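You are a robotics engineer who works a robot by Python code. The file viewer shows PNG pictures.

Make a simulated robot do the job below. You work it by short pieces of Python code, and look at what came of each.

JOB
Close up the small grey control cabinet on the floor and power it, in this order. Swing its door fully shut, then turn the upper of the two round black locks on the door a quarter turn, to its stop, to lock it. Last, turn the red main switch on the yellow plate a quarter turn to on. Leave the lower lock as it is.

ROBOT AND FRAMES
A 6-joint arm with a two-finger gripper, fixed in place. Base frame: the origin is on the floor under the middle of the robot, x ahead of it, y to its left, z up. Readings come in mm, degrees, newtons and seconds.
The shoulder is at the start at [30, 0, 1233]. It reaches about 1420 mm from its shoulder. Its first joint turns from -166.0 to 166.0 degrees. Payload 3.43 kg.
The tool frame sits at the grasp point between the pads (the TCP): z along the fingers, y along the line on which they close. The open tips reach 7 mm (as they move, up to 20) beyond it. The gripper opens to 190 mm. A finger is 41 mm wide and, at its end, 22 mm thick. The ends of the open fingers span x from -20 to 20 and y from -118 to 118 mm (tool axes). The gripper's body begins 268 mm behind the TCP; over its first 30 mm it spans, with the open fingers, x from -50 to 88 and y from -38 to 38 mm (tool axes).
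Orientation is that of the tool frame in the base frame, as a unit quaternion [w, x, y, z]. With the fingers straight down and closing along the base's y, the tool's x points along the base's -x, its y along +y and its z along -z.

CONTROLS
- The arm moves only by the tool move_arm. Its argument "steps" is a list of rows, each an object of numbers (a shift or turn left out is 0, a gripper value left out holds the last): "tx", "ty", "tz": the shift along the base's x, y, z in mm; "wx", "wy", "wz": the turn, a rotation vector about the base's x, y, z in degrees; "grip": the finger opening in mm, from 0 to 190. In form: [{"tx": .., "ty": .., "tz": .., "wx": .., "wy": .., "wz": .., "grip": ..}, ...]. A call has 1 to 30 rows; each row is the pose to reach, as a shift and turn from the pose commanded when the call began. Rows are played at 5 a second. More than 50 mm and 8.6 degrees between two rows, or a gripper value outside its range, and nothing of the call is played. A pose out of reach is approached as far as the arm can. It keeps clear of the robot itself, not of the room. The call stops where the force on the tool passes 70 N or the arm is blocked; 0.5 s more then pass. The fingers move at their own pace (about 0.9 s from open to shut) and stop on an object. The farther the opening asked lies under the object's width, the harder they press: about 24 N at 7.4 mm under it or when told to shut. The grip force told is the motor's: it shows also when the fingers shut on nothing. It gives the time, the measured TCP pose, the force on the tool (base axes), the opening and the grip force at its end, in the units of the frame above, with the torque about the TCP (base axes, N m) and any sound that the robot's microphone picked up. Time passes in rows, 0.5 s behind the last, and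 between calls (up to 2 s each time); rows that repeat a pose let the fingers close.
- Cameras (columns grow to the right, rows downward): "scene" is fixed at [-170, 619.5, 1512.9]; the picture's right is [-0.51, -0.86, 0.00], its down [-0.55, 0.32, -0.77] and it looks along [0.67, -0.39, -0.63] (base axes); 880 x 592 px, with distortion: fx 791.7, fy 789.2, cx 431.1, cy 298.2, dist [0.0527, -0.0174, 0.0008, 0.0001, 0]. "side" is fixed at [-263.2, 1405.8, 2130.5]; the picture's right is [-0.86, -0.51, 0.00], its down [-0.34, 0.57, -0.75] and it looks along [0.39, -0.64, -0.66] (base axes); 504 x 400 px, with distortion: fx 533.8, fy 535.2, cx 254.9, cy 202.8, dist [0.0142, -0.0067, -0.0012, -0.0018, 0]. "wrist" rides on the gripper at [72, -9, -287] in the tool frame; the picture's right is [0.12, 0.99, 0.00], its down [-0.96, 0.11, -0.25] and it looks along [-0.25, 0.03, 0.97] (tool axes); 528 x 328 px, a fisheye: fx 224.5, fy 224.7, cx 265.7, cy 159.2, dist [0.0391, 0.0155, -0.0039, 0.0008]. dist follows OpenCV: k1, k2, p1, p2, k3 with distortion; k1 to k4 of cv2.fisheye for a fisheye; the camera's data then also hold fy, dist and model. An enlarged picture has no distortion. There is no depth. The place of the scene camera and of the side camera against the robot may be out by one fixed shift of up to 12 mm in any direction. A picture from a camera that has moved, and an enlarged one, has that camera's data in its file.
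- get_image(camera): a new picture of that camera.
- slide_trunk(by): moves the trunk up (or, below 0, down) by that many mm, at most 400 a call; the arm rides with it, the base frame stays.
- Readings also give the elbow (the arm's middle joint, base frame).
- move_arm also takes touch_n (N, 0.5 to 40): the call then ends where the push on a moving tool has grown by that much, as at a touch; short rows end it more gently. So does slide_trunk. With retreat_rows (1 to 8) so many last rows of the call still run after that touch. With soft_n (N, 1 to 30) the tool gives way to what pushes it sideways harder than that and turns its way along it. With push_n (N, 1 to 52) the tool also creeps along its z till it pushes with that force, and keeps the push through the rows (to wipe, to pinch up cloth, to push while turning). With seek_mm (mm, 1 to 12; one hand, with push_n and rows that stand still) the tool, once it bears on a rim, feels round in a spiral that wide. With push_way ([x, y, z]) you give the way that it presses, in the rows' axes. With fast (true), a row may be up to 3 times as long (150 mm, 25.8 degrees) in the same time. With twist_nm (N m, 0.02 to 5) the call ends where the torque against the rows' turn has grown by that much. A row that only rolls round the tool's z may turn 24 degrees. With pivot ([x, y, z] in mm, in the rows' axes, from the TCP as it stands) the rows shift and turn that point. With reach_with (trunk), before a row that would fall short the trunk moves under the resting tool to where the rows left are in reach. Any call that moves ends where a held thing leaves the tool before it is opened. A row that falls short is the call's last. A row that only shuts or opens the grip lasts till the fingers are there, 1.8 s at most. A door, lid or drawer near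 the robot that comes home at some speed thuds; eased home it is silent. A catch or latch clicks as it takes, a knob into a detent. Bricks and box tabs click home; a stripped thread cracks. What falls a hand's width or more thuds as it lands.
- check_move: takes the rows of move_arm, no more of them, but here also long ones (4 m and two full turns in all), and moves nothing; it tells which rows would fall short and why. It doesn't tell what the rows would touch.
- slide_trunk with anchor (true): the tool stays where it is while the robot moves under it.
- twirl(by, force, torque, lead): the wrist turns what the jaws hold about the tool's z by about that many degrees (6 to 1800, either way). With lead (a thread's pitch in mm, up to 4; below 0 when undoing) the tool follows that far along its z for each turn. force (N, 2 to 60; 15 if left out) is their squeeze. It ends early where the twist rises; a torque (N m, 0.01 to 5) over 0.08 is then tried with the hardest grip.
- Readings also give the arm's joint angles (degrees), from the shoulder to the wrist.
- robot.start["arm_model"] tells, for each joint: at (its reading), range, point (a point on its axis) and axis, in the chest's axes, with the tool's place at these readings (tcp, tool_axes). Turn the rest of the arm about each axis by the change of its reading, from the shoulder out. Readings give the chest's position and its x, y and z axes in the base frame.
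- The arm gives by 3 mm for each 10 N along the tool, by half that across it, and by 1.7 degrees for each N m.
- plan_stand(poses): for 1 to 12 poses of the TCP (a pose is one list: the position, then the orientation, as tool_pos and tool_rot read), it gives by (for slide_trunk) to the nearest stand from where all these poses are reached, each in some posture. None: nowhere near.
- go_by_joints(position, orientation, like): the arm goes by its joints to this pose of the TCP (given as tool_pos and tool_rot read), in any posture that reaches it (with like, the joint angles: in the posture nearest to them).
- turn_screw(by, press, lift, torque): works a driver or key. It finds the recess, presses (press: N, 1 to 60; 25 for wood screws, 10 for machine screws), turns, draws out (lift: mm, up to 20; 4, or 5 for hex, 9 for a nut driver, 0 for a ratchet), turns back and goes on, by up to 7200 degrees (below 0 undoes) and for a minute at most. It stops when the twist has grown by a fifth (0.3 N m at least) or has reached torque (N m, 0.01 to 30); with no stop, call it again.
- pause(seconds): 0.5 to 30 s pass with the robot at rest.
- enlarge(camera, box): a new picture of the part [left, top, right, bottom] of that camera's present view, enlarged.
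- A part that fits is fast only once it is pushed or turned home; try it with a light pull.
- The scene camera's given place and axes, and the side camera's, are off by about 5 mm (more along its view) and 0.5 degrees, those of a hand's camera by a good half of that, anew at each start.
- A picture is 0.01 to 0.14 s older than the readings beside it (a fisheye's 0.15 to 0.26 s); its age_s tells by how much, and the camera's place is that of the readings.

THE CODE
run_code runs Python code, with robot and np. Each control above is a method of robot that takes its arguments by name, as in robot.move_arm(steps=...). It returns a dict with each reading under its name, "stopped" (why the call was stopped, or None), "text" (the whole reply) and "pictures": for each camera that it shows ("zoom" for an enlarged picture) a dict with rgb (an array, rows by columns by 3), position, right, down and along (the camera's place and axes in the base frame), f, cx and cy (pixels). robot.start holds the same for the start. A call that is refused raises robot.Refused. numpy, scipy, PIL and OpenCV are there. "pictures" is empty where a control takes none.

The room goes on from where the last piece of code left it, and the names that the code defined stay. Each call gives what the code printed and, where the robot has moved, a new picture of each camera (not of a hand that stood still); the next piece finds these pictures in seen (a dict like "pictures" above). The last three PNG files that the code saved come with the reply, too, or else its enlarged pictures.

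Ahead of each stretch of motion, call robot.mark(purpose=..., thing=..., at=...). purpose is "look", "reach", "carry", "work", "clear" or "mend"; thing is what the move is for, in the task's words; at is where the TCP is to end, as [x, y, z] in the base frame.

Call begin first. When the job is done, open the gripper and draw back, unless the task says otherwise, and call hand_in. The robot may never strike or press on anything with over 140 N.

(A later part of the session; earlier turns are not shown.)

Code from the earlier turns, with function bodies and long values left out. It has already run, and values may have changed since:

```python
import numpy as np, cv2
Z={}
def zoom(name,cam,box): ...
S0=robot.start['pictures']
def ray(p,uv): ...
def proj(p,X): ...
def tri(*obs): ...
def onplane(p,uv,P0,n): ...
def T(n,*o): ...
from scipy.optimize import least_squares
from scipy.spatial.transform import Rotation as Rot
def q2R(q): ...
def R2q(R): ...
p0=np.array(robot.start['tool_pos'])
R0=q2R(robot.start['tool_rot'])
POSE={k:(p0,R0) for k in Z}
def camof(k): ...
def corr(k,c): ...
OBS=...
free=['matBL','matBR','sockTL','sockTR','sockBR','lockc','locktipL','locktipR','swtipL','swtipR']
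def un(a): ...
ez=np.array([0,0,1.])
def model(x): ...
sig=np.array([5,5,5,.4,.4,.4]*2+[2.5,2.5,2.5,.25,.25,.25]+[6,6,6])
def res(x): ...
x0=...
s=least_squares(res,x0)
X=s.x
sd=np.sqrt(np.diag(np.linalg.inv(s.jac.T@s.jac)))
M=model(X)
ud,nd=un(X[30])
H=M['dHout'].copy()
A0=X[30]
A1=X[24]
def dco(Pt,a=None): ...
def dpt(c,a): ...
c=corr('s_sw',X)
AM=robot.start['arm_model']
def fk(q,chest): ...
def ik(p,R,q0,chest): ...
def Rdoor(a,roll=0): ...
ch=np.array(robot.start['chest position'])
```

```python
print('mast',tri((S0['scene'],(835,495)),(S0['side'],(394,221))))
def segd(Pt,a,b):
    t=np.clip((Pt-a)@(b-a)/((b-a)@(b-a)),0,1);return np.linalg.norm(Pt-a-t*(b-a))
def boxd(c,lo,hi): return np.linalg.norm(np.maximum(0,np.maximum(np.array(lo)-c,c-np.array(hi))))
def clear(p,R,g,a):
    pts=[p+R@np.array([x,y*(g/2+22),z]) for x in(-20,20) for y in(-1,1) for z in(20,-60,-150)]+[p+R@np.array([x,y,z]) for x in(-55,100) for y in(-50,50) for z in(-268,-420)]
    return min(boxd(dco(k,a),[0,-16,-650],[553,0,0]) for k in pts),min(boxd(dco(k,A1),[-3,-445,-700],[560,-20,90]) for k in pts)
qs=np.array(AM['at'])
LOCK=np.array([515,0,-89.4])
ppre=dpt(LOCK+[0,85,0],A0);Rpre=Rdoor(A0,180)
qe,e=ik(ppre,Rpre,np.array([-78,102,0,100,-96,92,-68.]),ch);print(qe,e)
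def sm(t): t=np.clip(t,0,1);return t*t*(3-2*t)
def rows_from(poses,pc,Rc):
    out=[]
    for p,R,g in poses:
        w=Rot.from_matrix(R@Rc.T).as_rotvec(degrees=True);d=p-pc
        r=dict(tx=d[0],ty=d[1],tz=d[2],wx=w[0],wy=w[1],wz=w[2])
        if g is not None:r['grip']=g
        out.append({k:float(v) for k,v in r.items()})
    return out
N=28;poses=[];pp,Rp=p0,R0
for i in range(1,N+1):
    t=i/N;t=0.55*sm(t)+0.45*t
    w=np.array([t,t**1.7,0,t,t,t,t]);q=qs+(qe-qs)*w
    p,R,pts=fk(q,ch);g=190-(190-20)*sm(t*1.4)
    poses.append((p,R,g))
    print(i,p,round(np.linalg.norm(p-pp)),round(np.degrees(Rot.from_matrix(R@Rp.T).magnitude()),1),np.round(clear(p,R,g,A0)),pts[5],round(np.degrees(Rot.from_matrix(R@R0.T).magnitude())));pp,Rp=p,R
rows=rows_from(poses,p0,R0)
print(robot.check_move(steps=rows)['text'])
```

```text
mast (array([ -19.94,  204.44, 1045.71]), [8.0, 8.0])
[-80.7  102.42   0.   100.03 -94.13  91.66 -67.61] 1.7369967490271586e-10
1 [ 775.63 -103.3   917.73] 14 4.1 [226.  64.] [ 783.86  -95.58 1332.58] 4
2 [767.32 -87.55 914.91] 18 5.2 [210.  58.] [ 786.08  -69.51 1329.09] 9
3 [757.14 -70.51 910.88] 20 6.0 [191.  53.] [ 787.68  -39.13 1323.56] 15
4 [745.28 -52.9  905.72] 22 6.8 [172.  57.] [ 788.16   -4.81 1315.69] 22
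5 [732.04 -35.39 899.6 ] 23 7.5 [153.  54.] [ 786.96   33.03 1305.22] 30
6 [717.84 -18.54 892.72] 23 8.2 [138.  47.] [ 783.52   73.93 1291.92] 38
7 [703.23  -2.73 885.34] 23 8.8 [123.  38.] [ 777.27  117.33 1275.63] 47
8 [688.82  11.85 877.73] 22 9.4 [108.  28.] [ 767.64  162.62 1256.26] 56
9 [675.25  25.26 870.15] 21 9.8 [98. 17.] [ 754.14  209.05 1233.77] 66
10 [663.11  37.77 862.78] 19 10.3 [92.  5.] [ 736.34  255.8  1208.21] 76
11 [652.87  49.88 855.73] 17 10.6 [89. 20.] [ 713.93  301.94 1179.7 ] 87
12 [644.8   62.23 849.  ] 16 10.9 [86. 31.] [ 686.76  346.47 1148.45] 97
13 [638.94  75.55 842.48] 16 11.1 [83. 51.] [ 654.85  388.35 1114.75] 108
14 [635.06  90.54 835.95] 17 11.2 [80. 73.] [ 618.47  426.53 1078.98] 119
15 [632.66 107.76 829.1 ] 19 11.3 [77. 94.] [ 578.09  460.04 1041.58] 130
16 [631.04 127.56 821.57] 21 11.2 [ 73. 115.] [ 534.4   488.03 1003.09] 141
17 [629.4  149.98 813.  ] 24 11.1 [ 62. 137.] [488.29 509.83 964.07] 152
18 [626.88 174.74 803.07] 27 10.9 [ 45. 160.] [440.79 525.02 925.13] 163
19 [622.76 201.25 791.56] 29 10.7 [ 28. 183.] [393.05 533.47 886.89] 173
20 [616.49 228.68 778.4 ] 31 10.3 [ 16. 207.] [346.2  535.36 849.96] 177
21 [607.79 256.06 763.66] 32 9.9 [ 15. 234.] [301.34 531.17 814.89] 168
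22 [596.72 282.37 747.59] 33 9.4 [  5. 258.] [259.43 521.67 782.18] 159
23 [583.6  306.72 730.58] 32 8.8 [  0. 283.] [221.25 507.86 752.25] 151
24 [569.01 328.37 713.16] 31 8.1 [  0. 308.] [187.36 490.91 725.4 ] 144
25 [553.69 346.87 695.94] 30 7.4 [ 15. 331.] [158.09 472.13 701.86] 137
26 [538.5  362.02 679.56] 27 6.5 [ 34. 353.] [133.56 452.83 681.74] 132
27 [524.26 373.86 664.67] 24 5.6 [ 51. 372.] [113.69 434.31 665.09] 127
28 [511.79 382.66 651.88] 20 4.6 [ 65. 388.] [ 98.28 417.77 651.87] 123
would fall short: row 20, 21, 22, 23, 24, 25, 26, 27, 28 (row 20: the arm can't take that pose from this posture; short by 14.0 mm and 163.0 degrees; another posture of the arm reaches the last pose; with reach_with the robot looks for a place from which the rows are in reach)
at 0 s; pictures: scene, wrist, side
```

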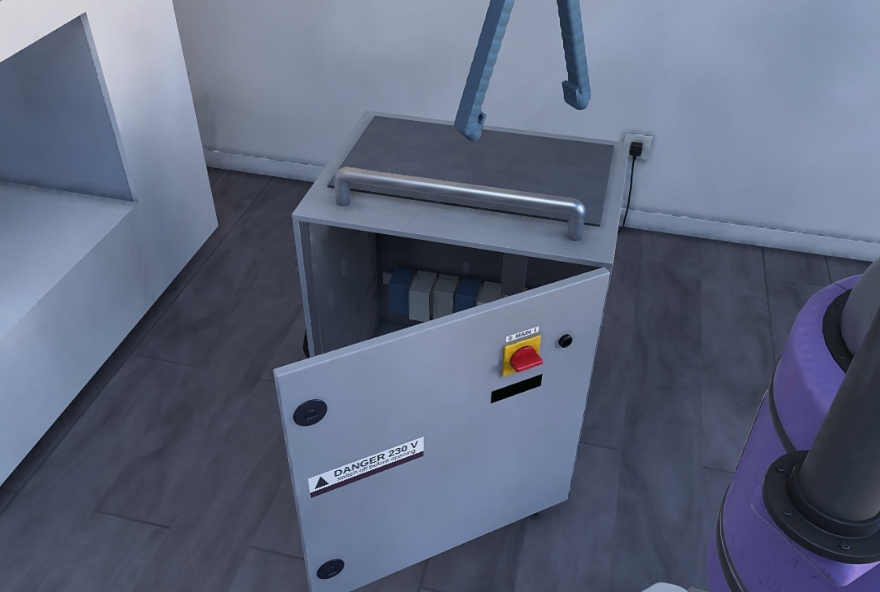

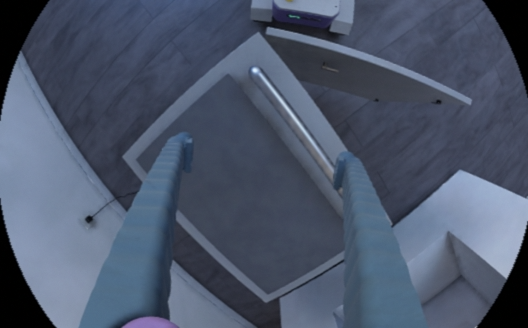

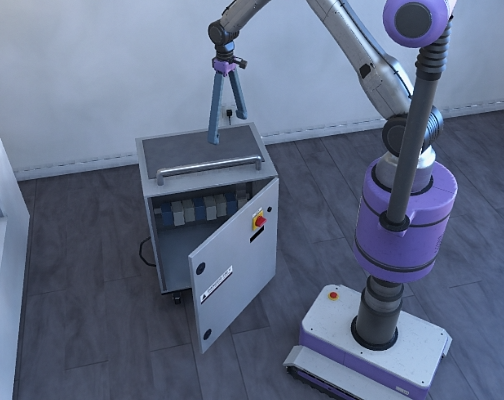

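```python
from scipy.spatial.transform import Slerp
Rlock=Rdoor(A1,0)
def slerp(Ra,Rb,t): return Rot.from_rotvec(t*Rot.from_matrix(Rb@Ra.T).as_rotvec()).as_matrix()@Ra
def aim(R,z):
    z=np.array(z,float);z/=np.linalg.norm(z);a=np.cross(R[:,2],z)
    return Rot.from_rotvec(a/np.linalg.norm(a)*np.arccos(R[:,2]@z)).as_matrix()@R
RW=aim(slerp(R0,Rlock,.2),[.42,-.1,-.9]);RC=aim(slerp(R0,Rlock,.42),[.62,-.22,-.75])
pW=dpt([400,45,115],A0)
qW,e=ik(pW,RW,np.array([-40,50,0,120,40,-30,-30.]),ch);print(pW,qW,e)
pC=dpt([440,20,-65],A0)
qC,e=ik(pC,RC,qW,ch);print(pC,qC,e)
for t in np.linspace(0,1,11):
    p,R,pts=fk(qs+(qW-qs)*t,ch);print(p,np.round(clear(p,R,190,A0)),R[:,2])
q=qC
for t in np.linspace(0,1,9):
    a=A0+(A1-A0)*t;p=dpt([440,20,-65-24*t],a);R=slerp(RC,Rlock,t)
    q,e=ik(p,R,q,ch);print(round(a),q,round(e,1))
print([np.degrees(Rot.from_matrix(a@b.T).magnitude()) for a,b in[(R0,RW),(RW,RC),(RC,Rlock)]])
```

```text
[541.94 264.69 856.28] [-42.26  37.72   0.   138.59  62.59 -23.68 -31.41] 5.160292946034874e-13
[570.23 302.44 676.28] [-54.38  66.74   0.   126.63  60.97 -46.38 -26.  ] 4.472970832751445e-13
[ 782.  -117.   919.3] [240.  68.] [ 0. -0. -1.]
[787.4  -21.96 902.8 ] [228.  43.] [ 0.06  0.06 -1.  ]
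[782.22  63.76 889.71] [211.  24.] [ 0.1   0.11 -0.99]
[767.99 138.02 878.88] [189.   9.] [ 0.15  0.15 -0.98]
[746.27 199.27 869.5 ] [163.  18.] [ 0.19  0.16 -0.97]
[718.56 246.42 861.14] [135.  68.] [ 0.22  0.16 -0.96]
[686.33 278.85 853.93] [109. 113.] [ 0.26  0.14 -0.95]
[651.04 296.36 848.51] [ 90. 149.] [ 0.3   0.11 -0.95]
[614.2  299.22 846.03] [ 81. 176.] [ 0.34  0.05 -0.94]
[577.32 288.22 848.02] [ 87. 194.] [ 0.38 -0.02 -0.93]
[541.94 264.69 856.28] [ 96. 205.] [ 0.42 -0.1  -0.9 ]
85 [-54.38  66.74   0.   126.63  60.97 -46.38 -26.  ] 0.0
80 [-54.28  69.23   0.   118.76  73.46 -47.79 -42.22] 0.0
75 [-53.75  72.62  -0.   110.81  82.89 -51.79 -56.08] 0.0
70 [-52.82  76.71  -0.   102.78  89.11 -57.33 -67.44] 0.0
65 [-51.52  81.34   0.    94.64  92.6  -63.65 -76.87] 0.0
60 [-49.86  86.42  -0.    86.31  93.9  -70.29 -85.03] 0.0
55 [-47.83  91.92   0.    77.66  93.37 -76.93 -92.49] 0.0
50 [-45.41  97.84  -0.    68.48  91.23 -83.32 -99.77] 0.0
45 [ -42.56  104.28   -0.     58.35   87.51  -89.18 -107.38] 0.0
[np.float64(27.684275796503012), np.float64(21.7961800963419), np.float64(62.90157390603572)]
at 0 s; pictures: none, as the robot has not moved
```

```python
Z['s_0']=S0['scene'];Z['d_0']=S0['side'];Z['w_0']=S0['wrist'];POSE['w_0']=(p0,R0)
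print(tri((corr('s_0',X),(579,207)),(corr('w_f',X),(243,73))))
pW=dpt([400,45,165],A0)
qW,e=ik(pW,RW,qW,ch);print(pW,qW,e)
for t in np.linspace(0,1,11):
    p,R,pts=fk(qs+(qW-qs)*t,ch);print(p,np.round(clear(p,R,190,A0)),pts[3])
```

```text
(array([ 657.47, -147.11,  804.22]), [0.2, 0.2])
[541.94 264.69 906.28] [-42.25  31.52  -0.   138.26  77.4  -21.42 -47.44] 1.9672010079574173e-10
[ 782.  -117.   919.3] [240.  68.] [ 453.1  -66.5 1610.9]
[790.73 -15.52 911.64] [236.  50.] [ 448.81  -27.97 1620.27]
[788.94  75.27 907.79] [228.  39.] [ 440.9     9.27 1629.45]
[778.02 153.15 905.97] [215.  32.] [ 429.55   44.87 1638.44]
[759.26 216.53 904.75] [199.  43.] [ 415.03   78.5  1647.22]
[733.82 264.39 903.25] [180.  79.] [ 397.58  109.88 1655.8 ]
[702.7  296.14 901.24] [161. 119.] [ 377.5   138.74 1664.17]
[666.9  311.6  899.17] [143. 154.] [ 355.13  164.85 1672.33]
[627.41 310.98 898.16] [133. 182.] [ 330.79  188.03 1680.28]
[585.34 294.96 899.86] [131. 203.] [ 304.84  208.14 1688.  ]
[541.94 264.69 906.28] [142. 219.] [ 277.65  225.07 1695.51]
at 0 s; pictures: none, as the robot has not moved
```

```python
robot.mark(purpose='reach',thing='cabinet door',at=[float(v) for v in pC])
r=robot.go_by_joints(position=[float(v) for v in pW],orientation=R2q(RW),like=[float(v) for v in qW])
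print(r['text'])
```

```text
time: 5.5
tool_pos: [541.7, 264.2, 907.5]
tool_rot: [0.211, -0.088, 0.971, -0.07]
contact_force: [-0.8, 0.2, -0.3]
wrist_torque: [-0.05, -0.06, -0.03]
gripper_width: 190.0
finger_force: 0.0
joint angles: [-42.3, 31.1, 0.0, 138.6, 77.0, -21.5, -47.0]
elbow: [275.0, 224.7, 1696.9]
trunk travel left (down, up): [-210.0, 230.0]
chest position: [-0.4, 0.1, 1231.2]
chest axes: [[1.0, 0.0002, -0.0005], [-0.0002, 1.0, -0.0001], [0.0005, 0.0001, 1.0]]
at 6 s; pictures: scene, wrist, side
```

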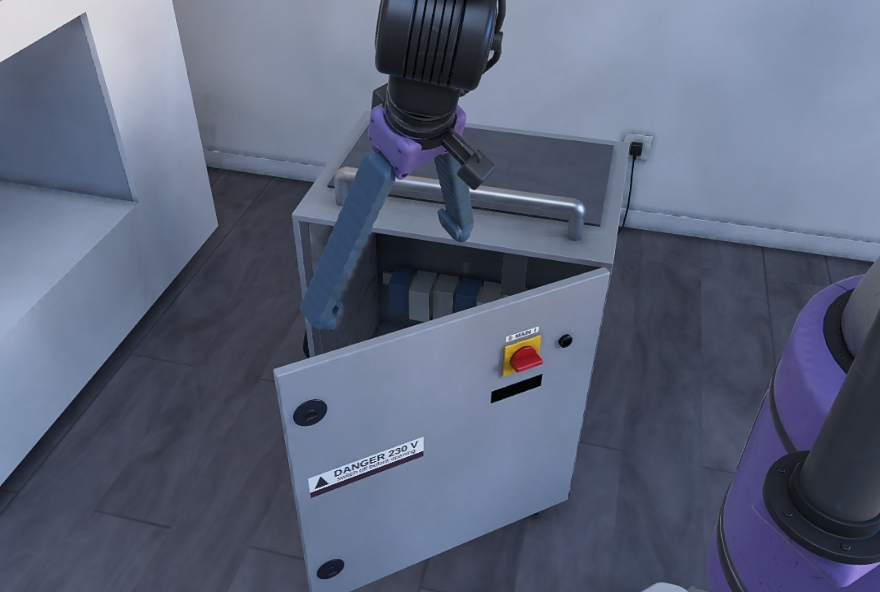

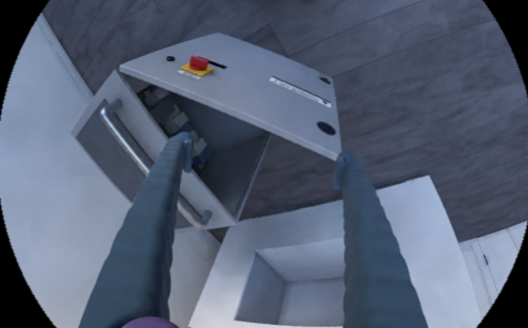

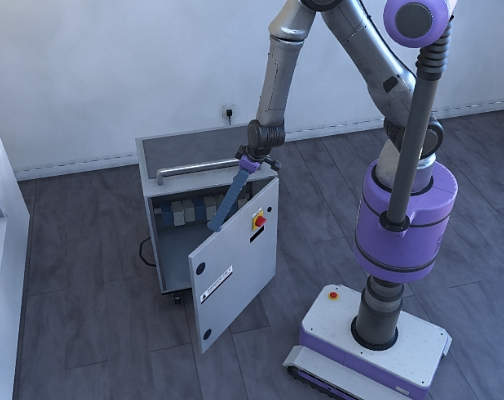

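```python
def wz(name,box):
    zoom(name,'wrist',box);POSE[name]=(np.array(r['tool_pos']),q2R(r['tool_rot']))
wz('w_1lock',[305,115,355,165]);wz('w_1sw',[172,45,222,88]);wz('w_1h',[100,50,140,90])
for im,ks in dict(w_1lock=['lockc','locktipL','locktipR','dFout'],w_1sw=['swtipL','swtipR','lab1','lab2'],w_1h=['cabR','dHout','dHin']).items():
    for k in ks: print(im,k,proj(corr(im,X),M[k]))
```

```text
w_1lock lockc [[215.52 160.94]]
w_1lock locktipL [[264.64 143.49]]
w_1lock locktipR [[200.35 118.74]]
w_1lock dFout [[353.65 420.14]]
w_1sw swtipL [[371.56 237.73]]
w_1sw swtipR [[202.85 166.75]]
w_1sw lab1 [[290.03 409.58]]
w_1sw lab2 [[ 74.36 315.06]]
w_1h cabR [[216.43 269.9 ]]
w_1h dHout [[268.23 234.87]]
w_1h dHin [[277.94 293.76]]
at 6 s; pictures: w_1lock.png, w_1sw.png, w_1h.png
```

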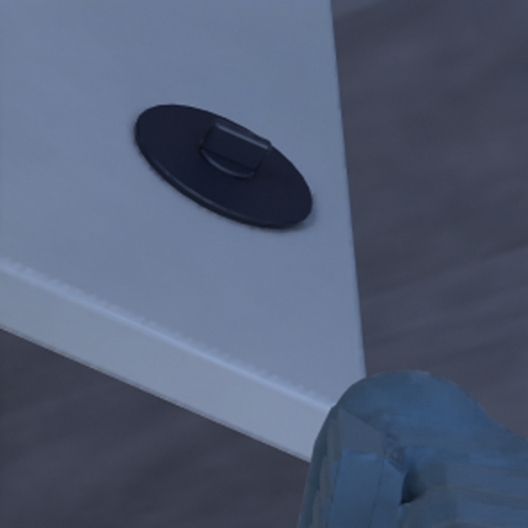

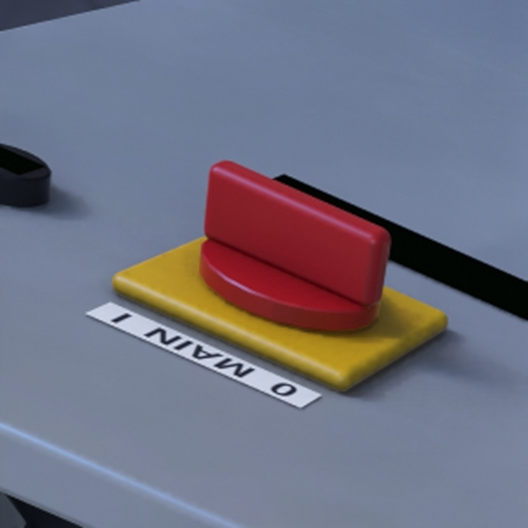

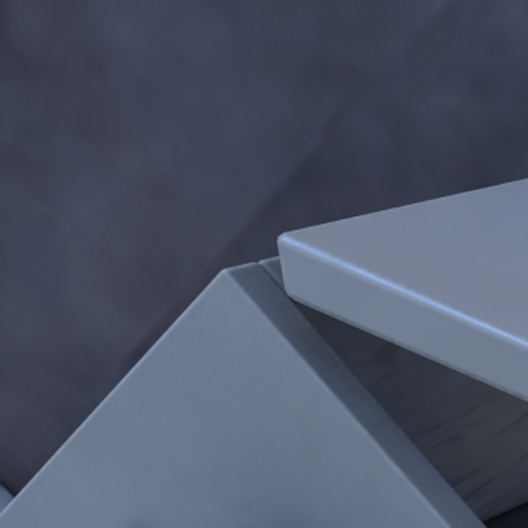

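```python
for k,o in dict(lockc=('w_1lock',(224,164)),locktipL=('w_1lock',(271,143)),locktipR=('w_1lock',(214,120)),swtipL=('w_1sw',(379,237)),swtipR=('w_1sw',(211,166)),lab1=('w_1sw',(301,409)),lab2=('w_1sw',(85,314)),cabR=('w_1h',(224,268)),dHout=('w_1h',(276,234)),dHin=('w_1h',(285,293))).items(): OBS[k].append(o)
s=least_squares(res,X);X=s.x;M=model(X);print(s.cost);print(X[:21]);print(X[21:39])
H=M['dHout'].copy();A0=X[30];A1=X[24];ud,nd=un(A0);uc,nc=un(A1)
for k in ['lockc','locktipL','locktipR','swtipL','swtipR']:print(k,M[k],dco(M[k]))
print('cabR in shut-door coordinates',dco(M['cabR'],A1))
Rlock=Rdoor(A1,0)
G=16.
def supp(R,d,g):
    t=R.T@d;return 11+abs(t[0])*9.5+abs(t[1])*(g/2+11)+t[2]*9
def pushpose(a,gap=0):
    t=np.clip((A0-a)/(A0-A1-3),0,1);R=slerp(RC,Rlock,t);u,n=un(a)
    return dpt([450,supp(R,-n,G)+gap,-65-24*t],a),R,G
pc,Rc=pW.copy(),RW.copy()
pE,RE,_=pushpose(A0,8)
ctrl=[pc,dpt([420,65,40],A0),dpt([450,85,-65],A0),pE]
poses=[];N=10
for i in range(1,N+1):
    t=i/N;t=.5*t+.5*sm(t)
    p=(1-t)**3*ctrl[0]+3*t*(1-t)**2*ctrl[1]+3*t*t*(1-t)*ctrl[2]+t**3*ctrl[3]
    poses.append((p,slerp(Rc,RE,t),max(G,190-50*i)))
angs=A0-np.cumsum([0,0.7,1.2,1.8,2.3,2.6,2.8,2.8,2.8,2.8,2.8,2.6,2.4,2.2,1.9,1.6,1.3,1.0,0.7,0.5])
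poses+=[pushpose(a) for a in angs];print(angs[-1],A1)
pp,Rp=pc,Rc;q=np.array(r['joint angles'])
for p,R,g in poses:
    q,e=ik(p,R,q,ch)
    print(dco(p),round(np.linalg.norm(p-pp)),round(np.degrees(Rot.from_matrix(R@Rp.T).magnitude()),1),g,q);pp,Rp=p,R
print(robot.check_move(steps=rows_from(poses,pc,Rc))['text'])
```

```text
46.572615806352815
[-1.67  3.16  2.9  -0.2   0.35  0.01 -0.26  2.43  1.91 -0.18 -0.27 -0.06  0.37  5.5   0.1   0.19  0.08  0.02 -2.79  8.04  6.93]
[ 565.41 -154.4   741.28   45.06  562.02  421.55  551.57 -137.27  739.24   85.03  556.37   15.81  187.4   126.86  -68.89   18.58   88.05  -35.97]
lockc [593.77 378.84 648.56] [517.83   2.65 -90.68]
locktipL [583.81 387.73 649.68] [525.82  13.34 -89.56]
locktipR [583.21 371.12 648.25] [509.22  12.5  -90.99]
swtipL [534.39  47.89 625.4 ] [ 182.97   33.14 -113.84]
swtipR [531.36  -1.12 624.31] [ 133.89   31.92 -114.92]
cabR in shut-door coordinates [ -2.35 -21.91   2.04]
48.23223992333696 45.06093233819901
[403.64  48.33 142.94] 25 1.4 140 [-43.8   34.84  -0.   138.64  70.65 -23.68 -39.41]
[409.44  53.52 110.93] 33 1.9 90 [-45.91  39.4   -0.   138.7   64.46 -26.99 -31.4 ]
[416.63  59.07  74.54] 38 2.3 40 [-48.38  44.73  -0.   138.13  60.34 -30.8  -25.16]
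[424.58  63.83  37.5 ] 38 2.6 16.0 [-50.93  50.22   0.   136.81  58.47 -34.48 -21.2 ]
[432.45  66.49   3.38] 35 2.7 16.0 [-53.26  55.31  -0.   134.85  58.33 -37.61 -19.38]
[439.38  66.01 -24.88] 29 2.7 16.0 [-55.11  59.58   0.   132.59  59.22 -40.12 -19.29]
[444.69  61.94 -45.46] 22 2.6 16.0 [-56.34  62.82  -0.   130.4   60.49 -42.11 -20.4 ]
[448.06  54.73 -58.01] 15 2.3 16.0 [-56.93  65.03   0.   128.58  61.67 -43.72 -22.13]
[449.64  45.82 -63.73] 11 1.9 16.0 [-57.02  66.33  -0.   127.28  62.53 -45.   -23.99]
[450.    37.51 -65.  ] 8 1.4 16.0 [-56.83  66.96  -0.   126.49  63.04 -45.92 -25.53]
[450.    29.51 -65.  ] 8 0.0 16.0 [-56.    66.91  -0.   126.    62.78 -45.84 -26.32]
[450.33  24.1  -65.45] 5 1.2 16.0 [-56.04  67.22  -0.   124.83  64.87 -45.87 -28.9 ]
[450.74  14.8  -66.23] 9 2.0 16.0 [-56.08  67.82   0.   122.8   68.33 -46.12 -33.26]
[450.99   0.78 -67.4 ] 14 3.1 16.0 [-56.07  68.84   0.   119.74  73.19 -46.89 -39.56]
[450.67 -17.21 -68.89] 18 3.9 16.0 [-55.95  70.36   0.   115.8   78.72 -48.48 -47.09]
[449.42 -37.65 -70.58] 21 4.4 16.0 [-55.69  72.32   0.   111.3   83.96 -50.94 -54.81]
[447.02 -59.71 -72.4 ] 22 4.8 16.0 [-55.25  74.68   0.   106.41  88.41 -54.16 -62.21]
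[443.48 -81.8  -74.22] 22 4.8 16.0 [-54.67  77.27  -0.   101.47  91.74 -57.8  -68.77]
[ 438.81 -103.85  -76.04] 23 4.8 16.0 [-53.94  80.06  -0.    96.46  94.06 -61.69 -74.64]
[ 432.98 -125.8   -77.85] 23 4.8 16.0 [-53.07  83.03   0.    91.37  95.5  -65.75 -79.99]
[ 425.99 -147.6   -79.67] 23 4.8 16.0 [-52.06  86.17  -0.    86.19  96.18 -69.87 -84.94]
[ 418.45 -167.63  -81.36] 21 4.4 16.0 [-50.99  89.22  -0.    81.25  96.18 -73.71 -89.3 ]
[ 410.6  -185.9   -82.92] 20 4.1 16.0 [-49.9   92.16   0.    76.58  95.68 -77.21 -93.22]
[ 402.65 -202.42  -84.34] 18 3.7 16.0 [-48.79  94.97   0.    72.15  94.84 -80.35 -96.77]
[ 395.21 -216.47  -85.58] 16 3.2 16.0 [-47.77  97.48   0.    68.19  93.81 -82.99 -99.86]
[ 388.54 -228.15  -86.62] 13 2.7 16.0 [ -46.84   99.66   -0.     64.72   92.73  -85.15 -102.5 ]
[ 382.84 -237.51  -87.46] 11 2.2 16.0 [ -46.06  101.49    0.     61.81   91.71  -86.85 -104.7 ]
[ 378.3  -244.63  -88.11] 8 1.7 16.0 [ -45.43  102.94   -0.     59.49   90.84  -88.12 -106.43]
[ 375.04 -249.57  -88.56] 6 1.2 16.0 [ -44.97  103.97   -0.     57.82   90.18  -88.98 -107.66]
[ 372.66 -253.07  -88.89] 4 0.9 16.0 [ -44.64  104.72   -0.     56.6    89.69  -89.58 -108.56]
every row is in reach
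at 6 s; pictures: scene, wrist, side
```

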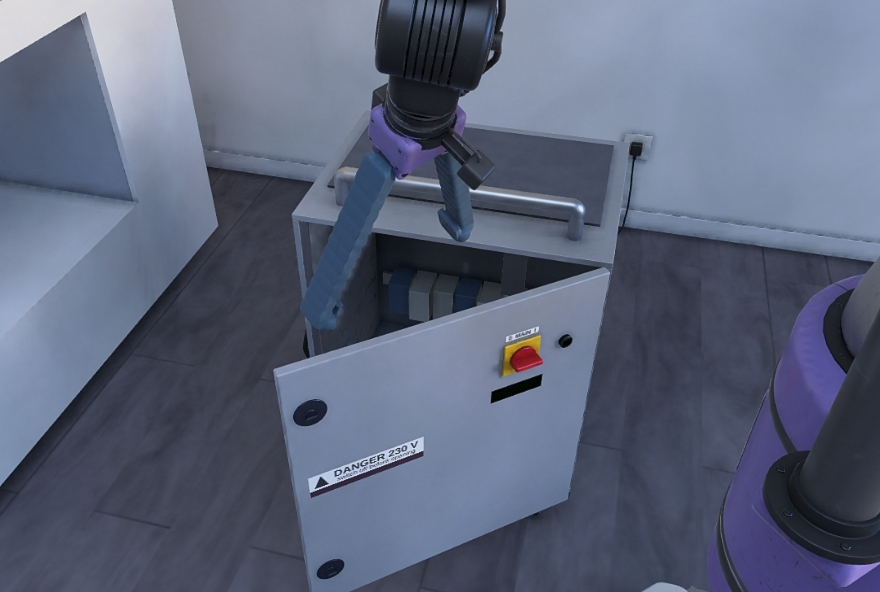

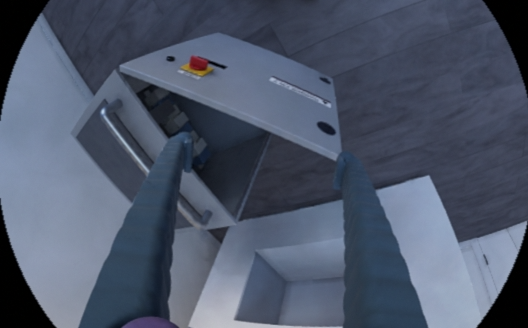

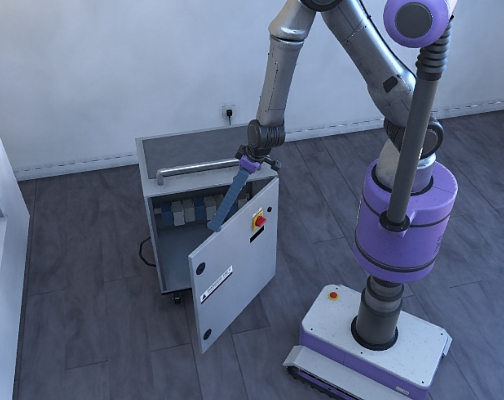

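```python
def go(poses,**kw):
    global pc,Rc,r
    r=robot.move_arm(steps=rows_from(poses,pc,Rc),**kw)
    if r['stopped'] or kw.get('push_n') or kw.get('soft_n'): pc,Rc=np.array(r['tool_pos']),q2R(r['tool_rot'])
    else: pc,Rc=poses[-1][0].copy(),poses[-1][1].copy()
    print(r['text']);return r
fl=lambda v:[float(x) for x in v]
robot.mark(purpose='reach',thing='cabinet door',at=fl(pE))
go(poses[:10])
if not r['stopped'] and np.linalg.norm(r['contact_force'])<6:
    ts=np.arange(1,29)/28;ts=.25*ts+.75*sm(ts)
    sw=[pushpose(A0+1+(A1+3-A0-1)*t) for t in ts]
    robot.mark(purpose='work',thing='cabinet door',at=fl(pushpose(A1)[0]))
    go(sw)
print(pc)
```

```text
time: 8.0
tool_pos: [553.4, 312.2, 673.8]
tool_rot: [0.296, -0.198, 0.916, -0.185]
contact_force: [0.8, -0.2, 0.1]
wrist_torque: [0.03, -0.03, 0.0]
gripper_width: 15.4
finger_force: 0.0
joint angles: [-56.7, 66.7, 0.0, 126.8, 63.0, -45.7, -25.8]
elbow: [325.7, 455.9, 1418.2]
joints allow a turn about the tool's z of: [190.0, -140.0]
trunk travel left (down, up): [-210.0, 230.0]
chest position: [-0.3, 0.1, 1231.2]
chest axes: [[1.0, 0.0001, -0.0006], [-0.0001, 1.0, -0.0001], [0.0006, 0.0001, 1.0]]
time: 14.1
tool_pos: [836.9, 211.5, 648.5]
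tool_rot: [0.272, -0.271, 0.653, -0.653]
contact_force: [0.8, 0.9, 0.8]
wrist_torque: [-0.02, -0.02, -0.03]
gripper_width: 15.4
finger_force: 0.1
joint angles: [-44.6, 104.6, 0.0, 56.8, 89.5, -89.9, -108.5]
elbow: [413.5, 379.5, 1043.3]
joints allow a turn about the tool's z of: [280.0, -60.0]
trunk travel left (down, up): [-210.0, 230.0]
chest position: [0.0, 0.2, 1231.2]
chest axes: [[1.0, -0.0001, -0.0008], [0.0001, 1.0, -0.0002], [0.0008, 0.0002, 1.0]]
[837.08 211.16 650.24]
at 14 s; pictures: scene, wrist, side
```

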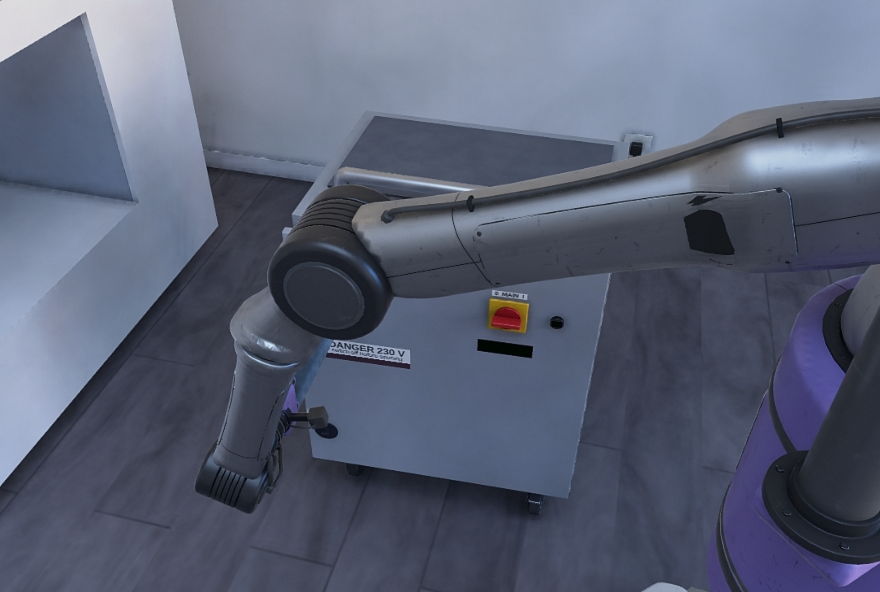

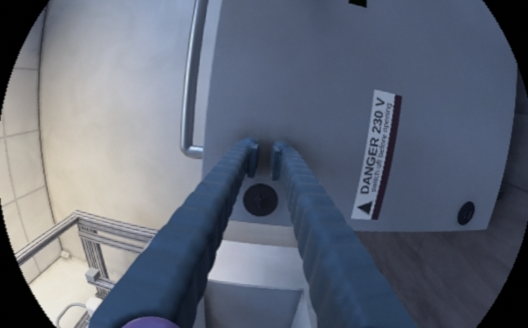

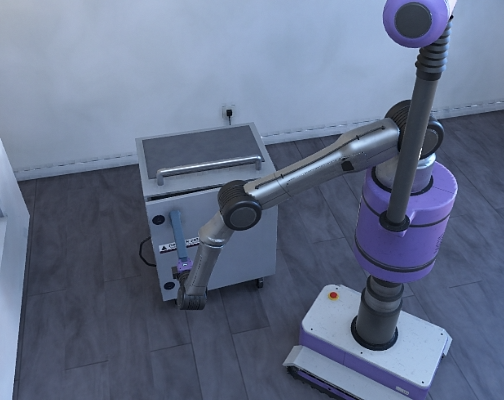

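```python
zoom('d_gap','side',[132,180,202,236]);wz('w_2',[225,130,305,225]);zoom('s_sw2','scene',[470,260,620,360])
for k in ['dFout','lockc']:
    print(k,proj(corr('d_gap',X),dpt(dco(M[k]),A1+3)),proj(corr('w_2',X),dpt(dco(M[k]),A1+3)))
pm,Rm=POSE['w_2']
print(proj(corr('w_2',X),[pm+Rm@np.array(v) for v in [(0,0,0),(0,0,20),(20,0,9),(-20,0,9)]]))
```

```text
dFout [[103.42 173.06]] [[-111.49  478.85]]
lockc [[192.33 280.6 ]] [[229.95 388.9 ]]
[[259.59 157.91]
 [260.42 139.18]
 [269.65  71.3 ]
 [250.61 224.62]]
at 14 s; pictures: d_gap.png, w_2.png, s_sw2.png
```

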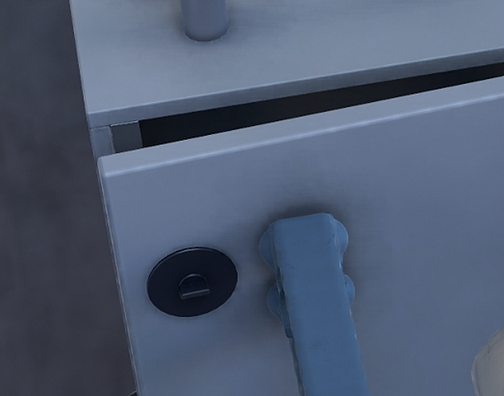

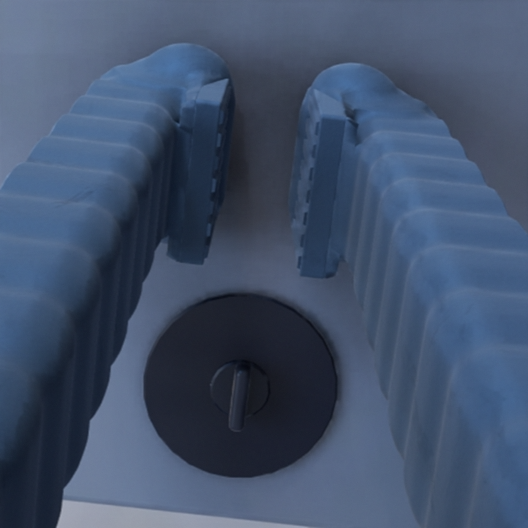

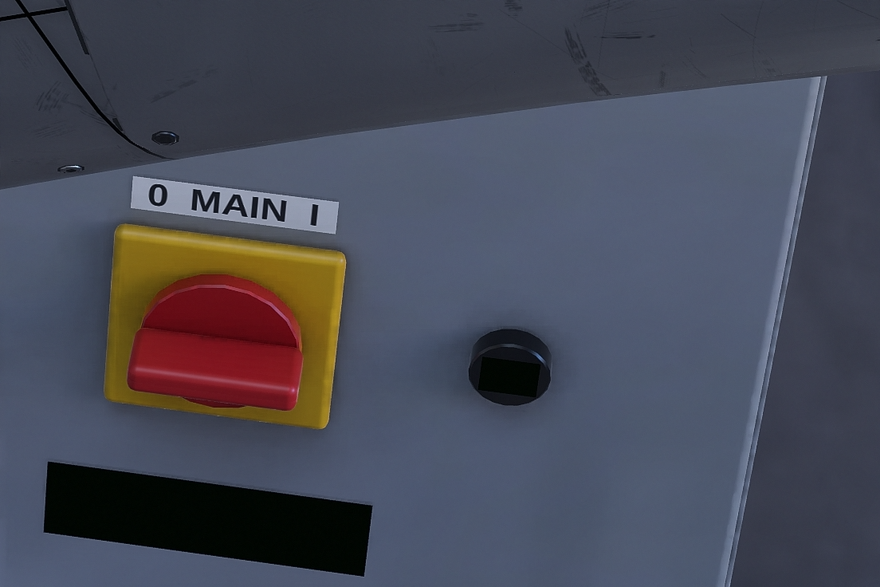

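```python
robot.mark(purpose='work',thing='cabinet door',at=fl(pushpose(A1)[0]))
ds=[19,14.5,10,6.5,4,2.5,1,0,-1,-2,-3,-4,-5,-6,-7,-8,-9,-10]
go([pushpose(A1+np.degrees(d/450)) for d in ds],touch_n=10)
print(dco(np.array(r['tool_pos']),A1),np.array(r['contact_force'])@nc)
zoom('d_gap2','side',[132,180,202,236]);wz('w_3',[225,130,305,225])
```

```text
time: 17.8
tool_pos: [858.5, 193.8, 649.3]
tool_rot: [0.272, -0.271, 0.653, -0.653]
contact_force: [-1.8, 0.9, -0.7]
wrist_torque: [-0.02, 0.03, -0.03]
gripper_width: 15.4
finger_force: 0.1
joint angles: [-42.4, 104.7, 0.0, 56.4, 87.4, -89.1, -108.8]
elbow: [428.9, 364.1, 1045.1]
joints allow a turn about the tool's z of: [280.0, -60.0]
trunk travel left (down, up): [-210.0, 230.0]
chest position: [2.1, 0.9, 1231.9]
chest axes: [[1.0, -0.0001, -0.0009], [0.0001, 1.0, -0.0002], [0.0009, 0.0002, 1.0]]
stopped in row 16: the force on the tool changed by as much as was asked; the commanded pose now lies on the row's line, as far along as the tool got
[451.15  16.59 -89.94] 1.90986401757492
at 18 s; pictures: scene, wrist, side, d_gap2.png, w_3.png
```

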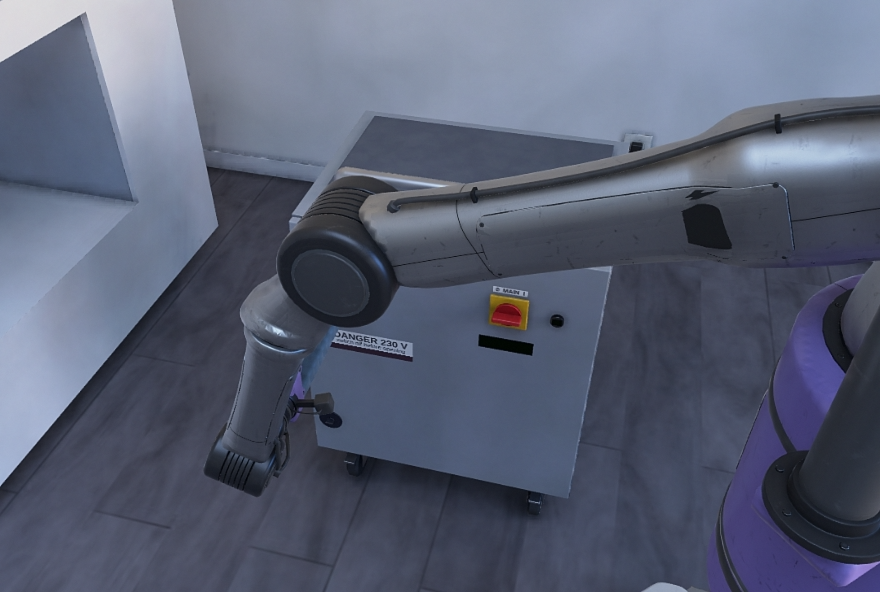

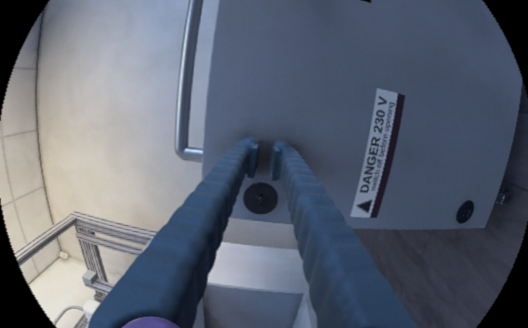

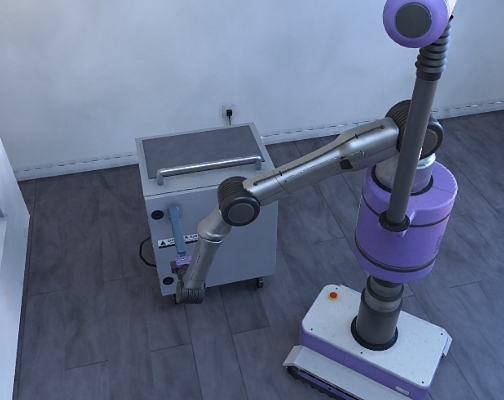

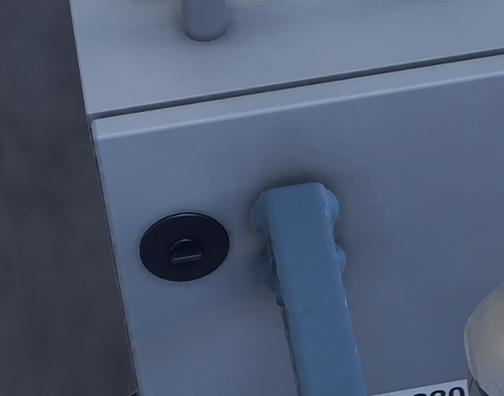

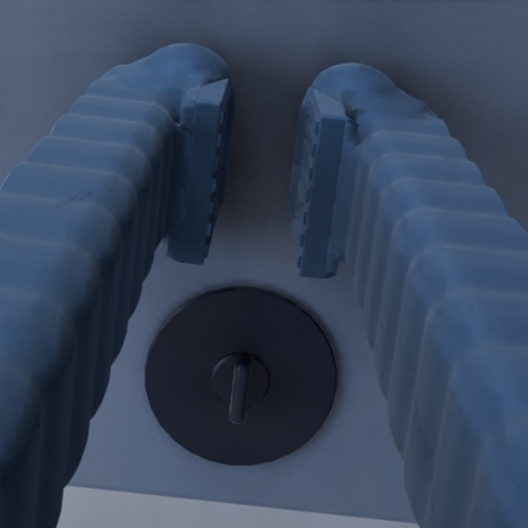

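```python
def wtool(im,uv,z):
    pm,Rm=POSE[im];return Rm.T@(onplane(corr(im,X),uv,pm+Rm[:,2]*z,Rm[:,2])-pm)
for nm,uv,z in [('padL',(228,79),7),('padR',(313,88),7),('padL2',(203,264),-23),('padR2',(300,275),-23),('padL3',(220,105),-23),('padR3',(321,117),-23),
  ('disc',(241,376),17),('discl',(145,376),17),('discr',(337,376),17),('hub',(241,380),14),('tip1',(241.5,364),7),('tip2',(235,423),7),('edge',(200,499),20)]:
    print(nm,wtool('w_3',uv,z))
pm,Rm=POSE['w_3'];print(Rot.from_matrix(Rlock.T@Rm).as_rotvec(degrees=True))
Lc,e=tri((corr('w_3',X),(241,376)),(corr('d_gap2',X),(184.5,247.5)));print(dco(Lc,A1),e,Rm.T@(Lc-pm))
Lt,e=tri((corr('w_3',X),(238.3,393.5)),(corr('d_gap2',X),(186.5,259.5)));print(dco(Lt,A1),e,Rm.T@(Lt-pm))
print(dco(onplane(corr('d_gap2',X),(96,136),H,ez),A1),dco(onplane(corr('d_gap2',X),(93,120),H,ez),A1),dco(onplane(corr('d_gap2',X),(86,115),M['cabR'],ez),A1))
```

```text
padL [18.27 -9.89  7.  ]
padR [18.56 11.16  7.  ]
padL2 [-19.67 -10.34 -23.  ]
padR2 [-19.62  12.12 -23.  ]
padL3 [ 17.85 -10.57 -23.  ]
padR3 [ 17.85  12.06 -23.  ]
disc [-64.34   2.62  17.  ]
discl [-67.51 -23.21  17.  ]
discr [-61.18  28.44  17.  ]
hub [-64.14   2.67  14.  ]
tip1 [-56.43   2.09   7.  ]
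tip2 [-73.38   2.31   7.  ]
edge [-104.26   -4.46   20.  ]
[ 0.03 -0.09  0.07]
[517.56  -2.97 -92.91] [0.8, 0.8] [-66.37   3.07  19.66]
[517.58   8.14 -92.48] [0.8, 0.8] [-66.41   2.64   8.55]
[556.68  -3.89   0.  ] [557.02 -18.34   0.  ] [560.43 -21.26   2.04]
at 18 s; pictures: none, as the robot has not moved
```

```python
zl=647.9-H[2];UL=516.3
robot.mark(purpose='reach',thing='upper black lock',at=fl(dpt([UL,21,zl],A1)))
c0=dco(pc,A1);ctrl=[c0,c0+[5,22,0],np.array([UL-8,42,zl]),np.array([UL,32,zl])]
def bez(c,t): return (1-t)**3*c[0]+3*t*(1-t)**2*c[1]+3*t*t*(1-t)*c[2]+t**3*c[3]
go([(dpt(bez(ctrl,t),A1),Rlock,12.5) for t in np.arange(1,7)/6])
print(dco(np.array(r['tool_pos']),A1),dco(pc,A1))
zoom('d_gap3','side',[132,180,202,236]);wz('w_4',[240,128,292,185])
```

```text
time: 19.5
tool_pos: [891.7, 250.5, 648.6]
tool_rot: [0.27, -0.271, 0.654, -0.653]
contact_force: [0.0, -0.4, 0.2]
wrist_torque: [-0.02, 0.03, 0.03]
gripper_width: 13.1
finger_force: 0.1
joint angles: [-43.7, 110.9, 0.0, 36.3, 89.0, -89.3, -122.9]
elbow: [399.8, 358.3, 990.9]
joints allow a turn about the tool's z of: [290.0, -50.0]
trunk travel left (down, up): [-210.0, 230.0]
chest position: [2.1, 0.8, 1231.9]
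chest axes: [[1.0, 0.0, -0.0009], [0.0, 1.0, -0.0001], [0.0009, 0.0001, 1.0]]
[514.74  33.13 -90.64] [516.3   32.   -91.34]
at 19 s; pictures: scene, wrist, side, d_gap3.png, w_4.png
```

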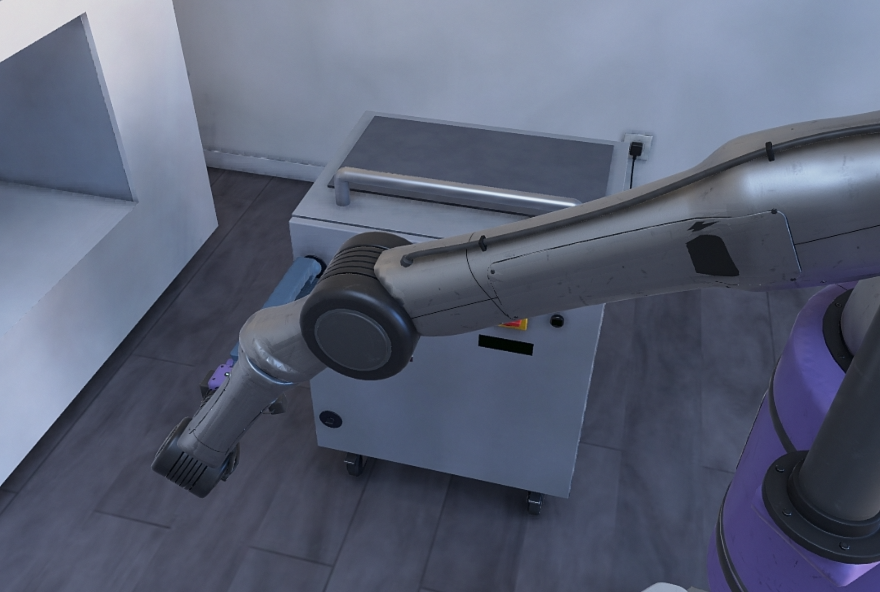

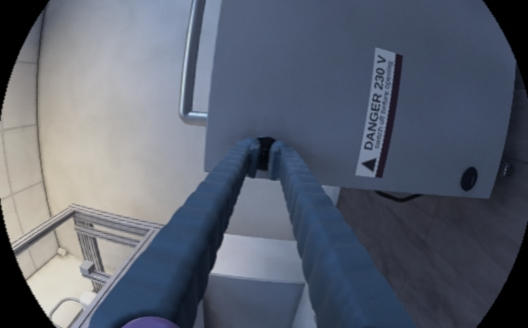

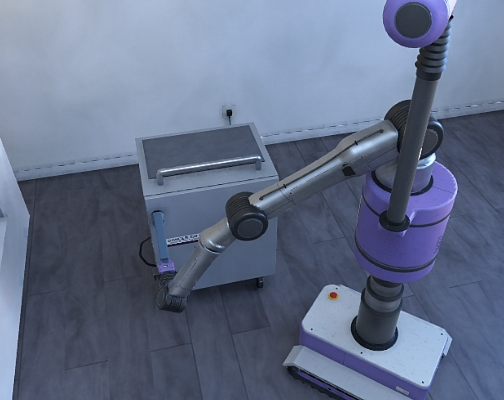

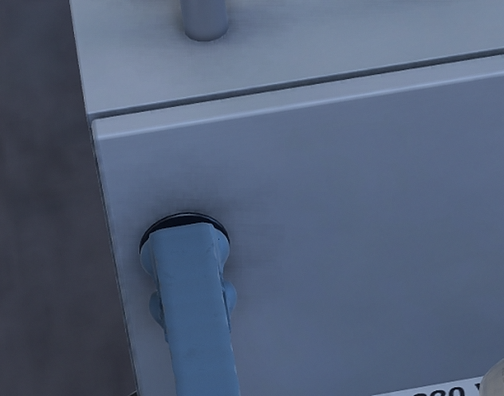

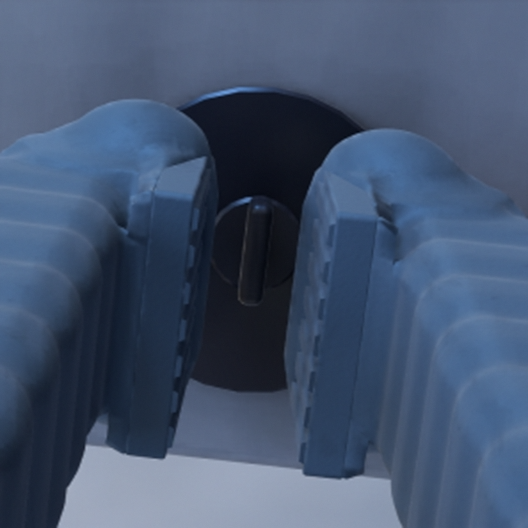

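```python
for nm,uv,z in [('padL',(208,156),7),('padR',(327,170),7),('padL2',(165,458),-23),('padR2',(303,474),-23),('padL3',(194,199),-23),('padR3',(339,216),-23),
  ('discT',(259,91),34),('discB',(232,391),34),('hubT',(260,197),31),('hubB',(250,290),31),('tip1',(261,205),24),('tip2',(250,305),24),('edge',(235,460),37)]:
    print(nm,wtool('w_4',uv,z))
Lt,e=tri((corr('w_3',X),(238.3,393.5)),(corr('w_4',X),(255.5,255)));print(dco(Lt,A1),e)
Lt,e=tri((corr('w_3',X),(241,380)),(corr('w_4',X),(255,243.5)));print(dco(Lt,A1),e)
zoom('s_4','scene',[275,195,365,295])
```

```text
padL [15.93 -5.74  7.  ]
padR [15.95 12.37  7.  ]
padL2 [-22.13  -6.61 -23.  ]
padR2 [-22.16  12.99 -23.  ]
padL3 [ 15.36  -6.66 -23.  ]
padR3 [ 15.37  13.26 -23.  ]
discT [22.63  1.06 34.  ]
discB [-28.84   2.57  34.  ]
hubT [ 5.71  3.26 31.  ]
hubB [-10.13   3.47  31.  ]
tip1 [ 5.86  3.44 24.  ]
tip2 [-10.86   3.63  24.  ]
edge [-42.11   4.57  37.  ]
[518.03   5.4  -93.24] [1.1, 1.1]
[518.15  -3.51 -93.43] [0.7, 0.7]
at 19 s; pictures: s_4.png
```

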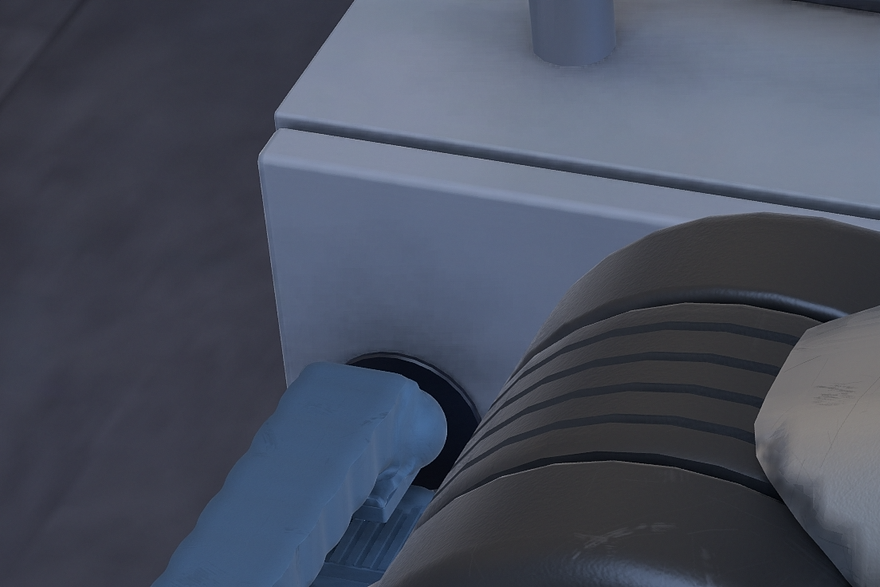

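```python
for k in ['w_2','w_3','w_4']: print(k,POSE[k][1].T@(Z[k]['position']-POSE[k][0]))
go([(dpt([UL,n_,zl],A1),Rlock,None) for n_ in (28,25,23,21.5,20,18.5,17,15.5)],touch_n=5)
print(dco(np.array(r['tool_pos']),A1))
wz('w_5',[240,128,292,185]);zoom('s_5','scene',[275,235,365,295])
print(POSE['w_5'][1].T@(Z['w_5']['position']-POSE['w_5'][0]))
```

```text
w_2 [  71.77  -11.05 -287.55]
w_3 [  72.97  -11.25 -287.2 ]
w_4 [  69.94   -8.22 -286.29]
time: 21.3
tool_pos: [903.4, 238.8, 648.7]
tool_rot: [-0.272, 0.271, -0.653, 0.653]
contact_force: [-0.4, 2.0, 1.7]
wrist_torque: [-0.07, -0.1, 0.12]
gripper_width: 13.1
finger_force: 0.1
joint angles: [-42.6, 110.8, 0.0, 36.7, 87.8, -88.7, -122.5]
elbow: [412.5, 350.9, 992.1]
joints allow a turn about the tool's z of: [290.0, -50.0]
trunk travel left (down, up): [-210.0, 230.0]
chest position: [2.0, 0.9, 1231.9]
chest axes: [[1.0, 0.0, -0.0008], [0.0, 1.0, -0.0001], [0.0008, 0.0001, 1.0]]
[514.72  16.59 -90.54]
[  71.56   -8.65 -287.48]
at 21 s; pictures: scene, wrist, side, w_5.png, s_5.png
```

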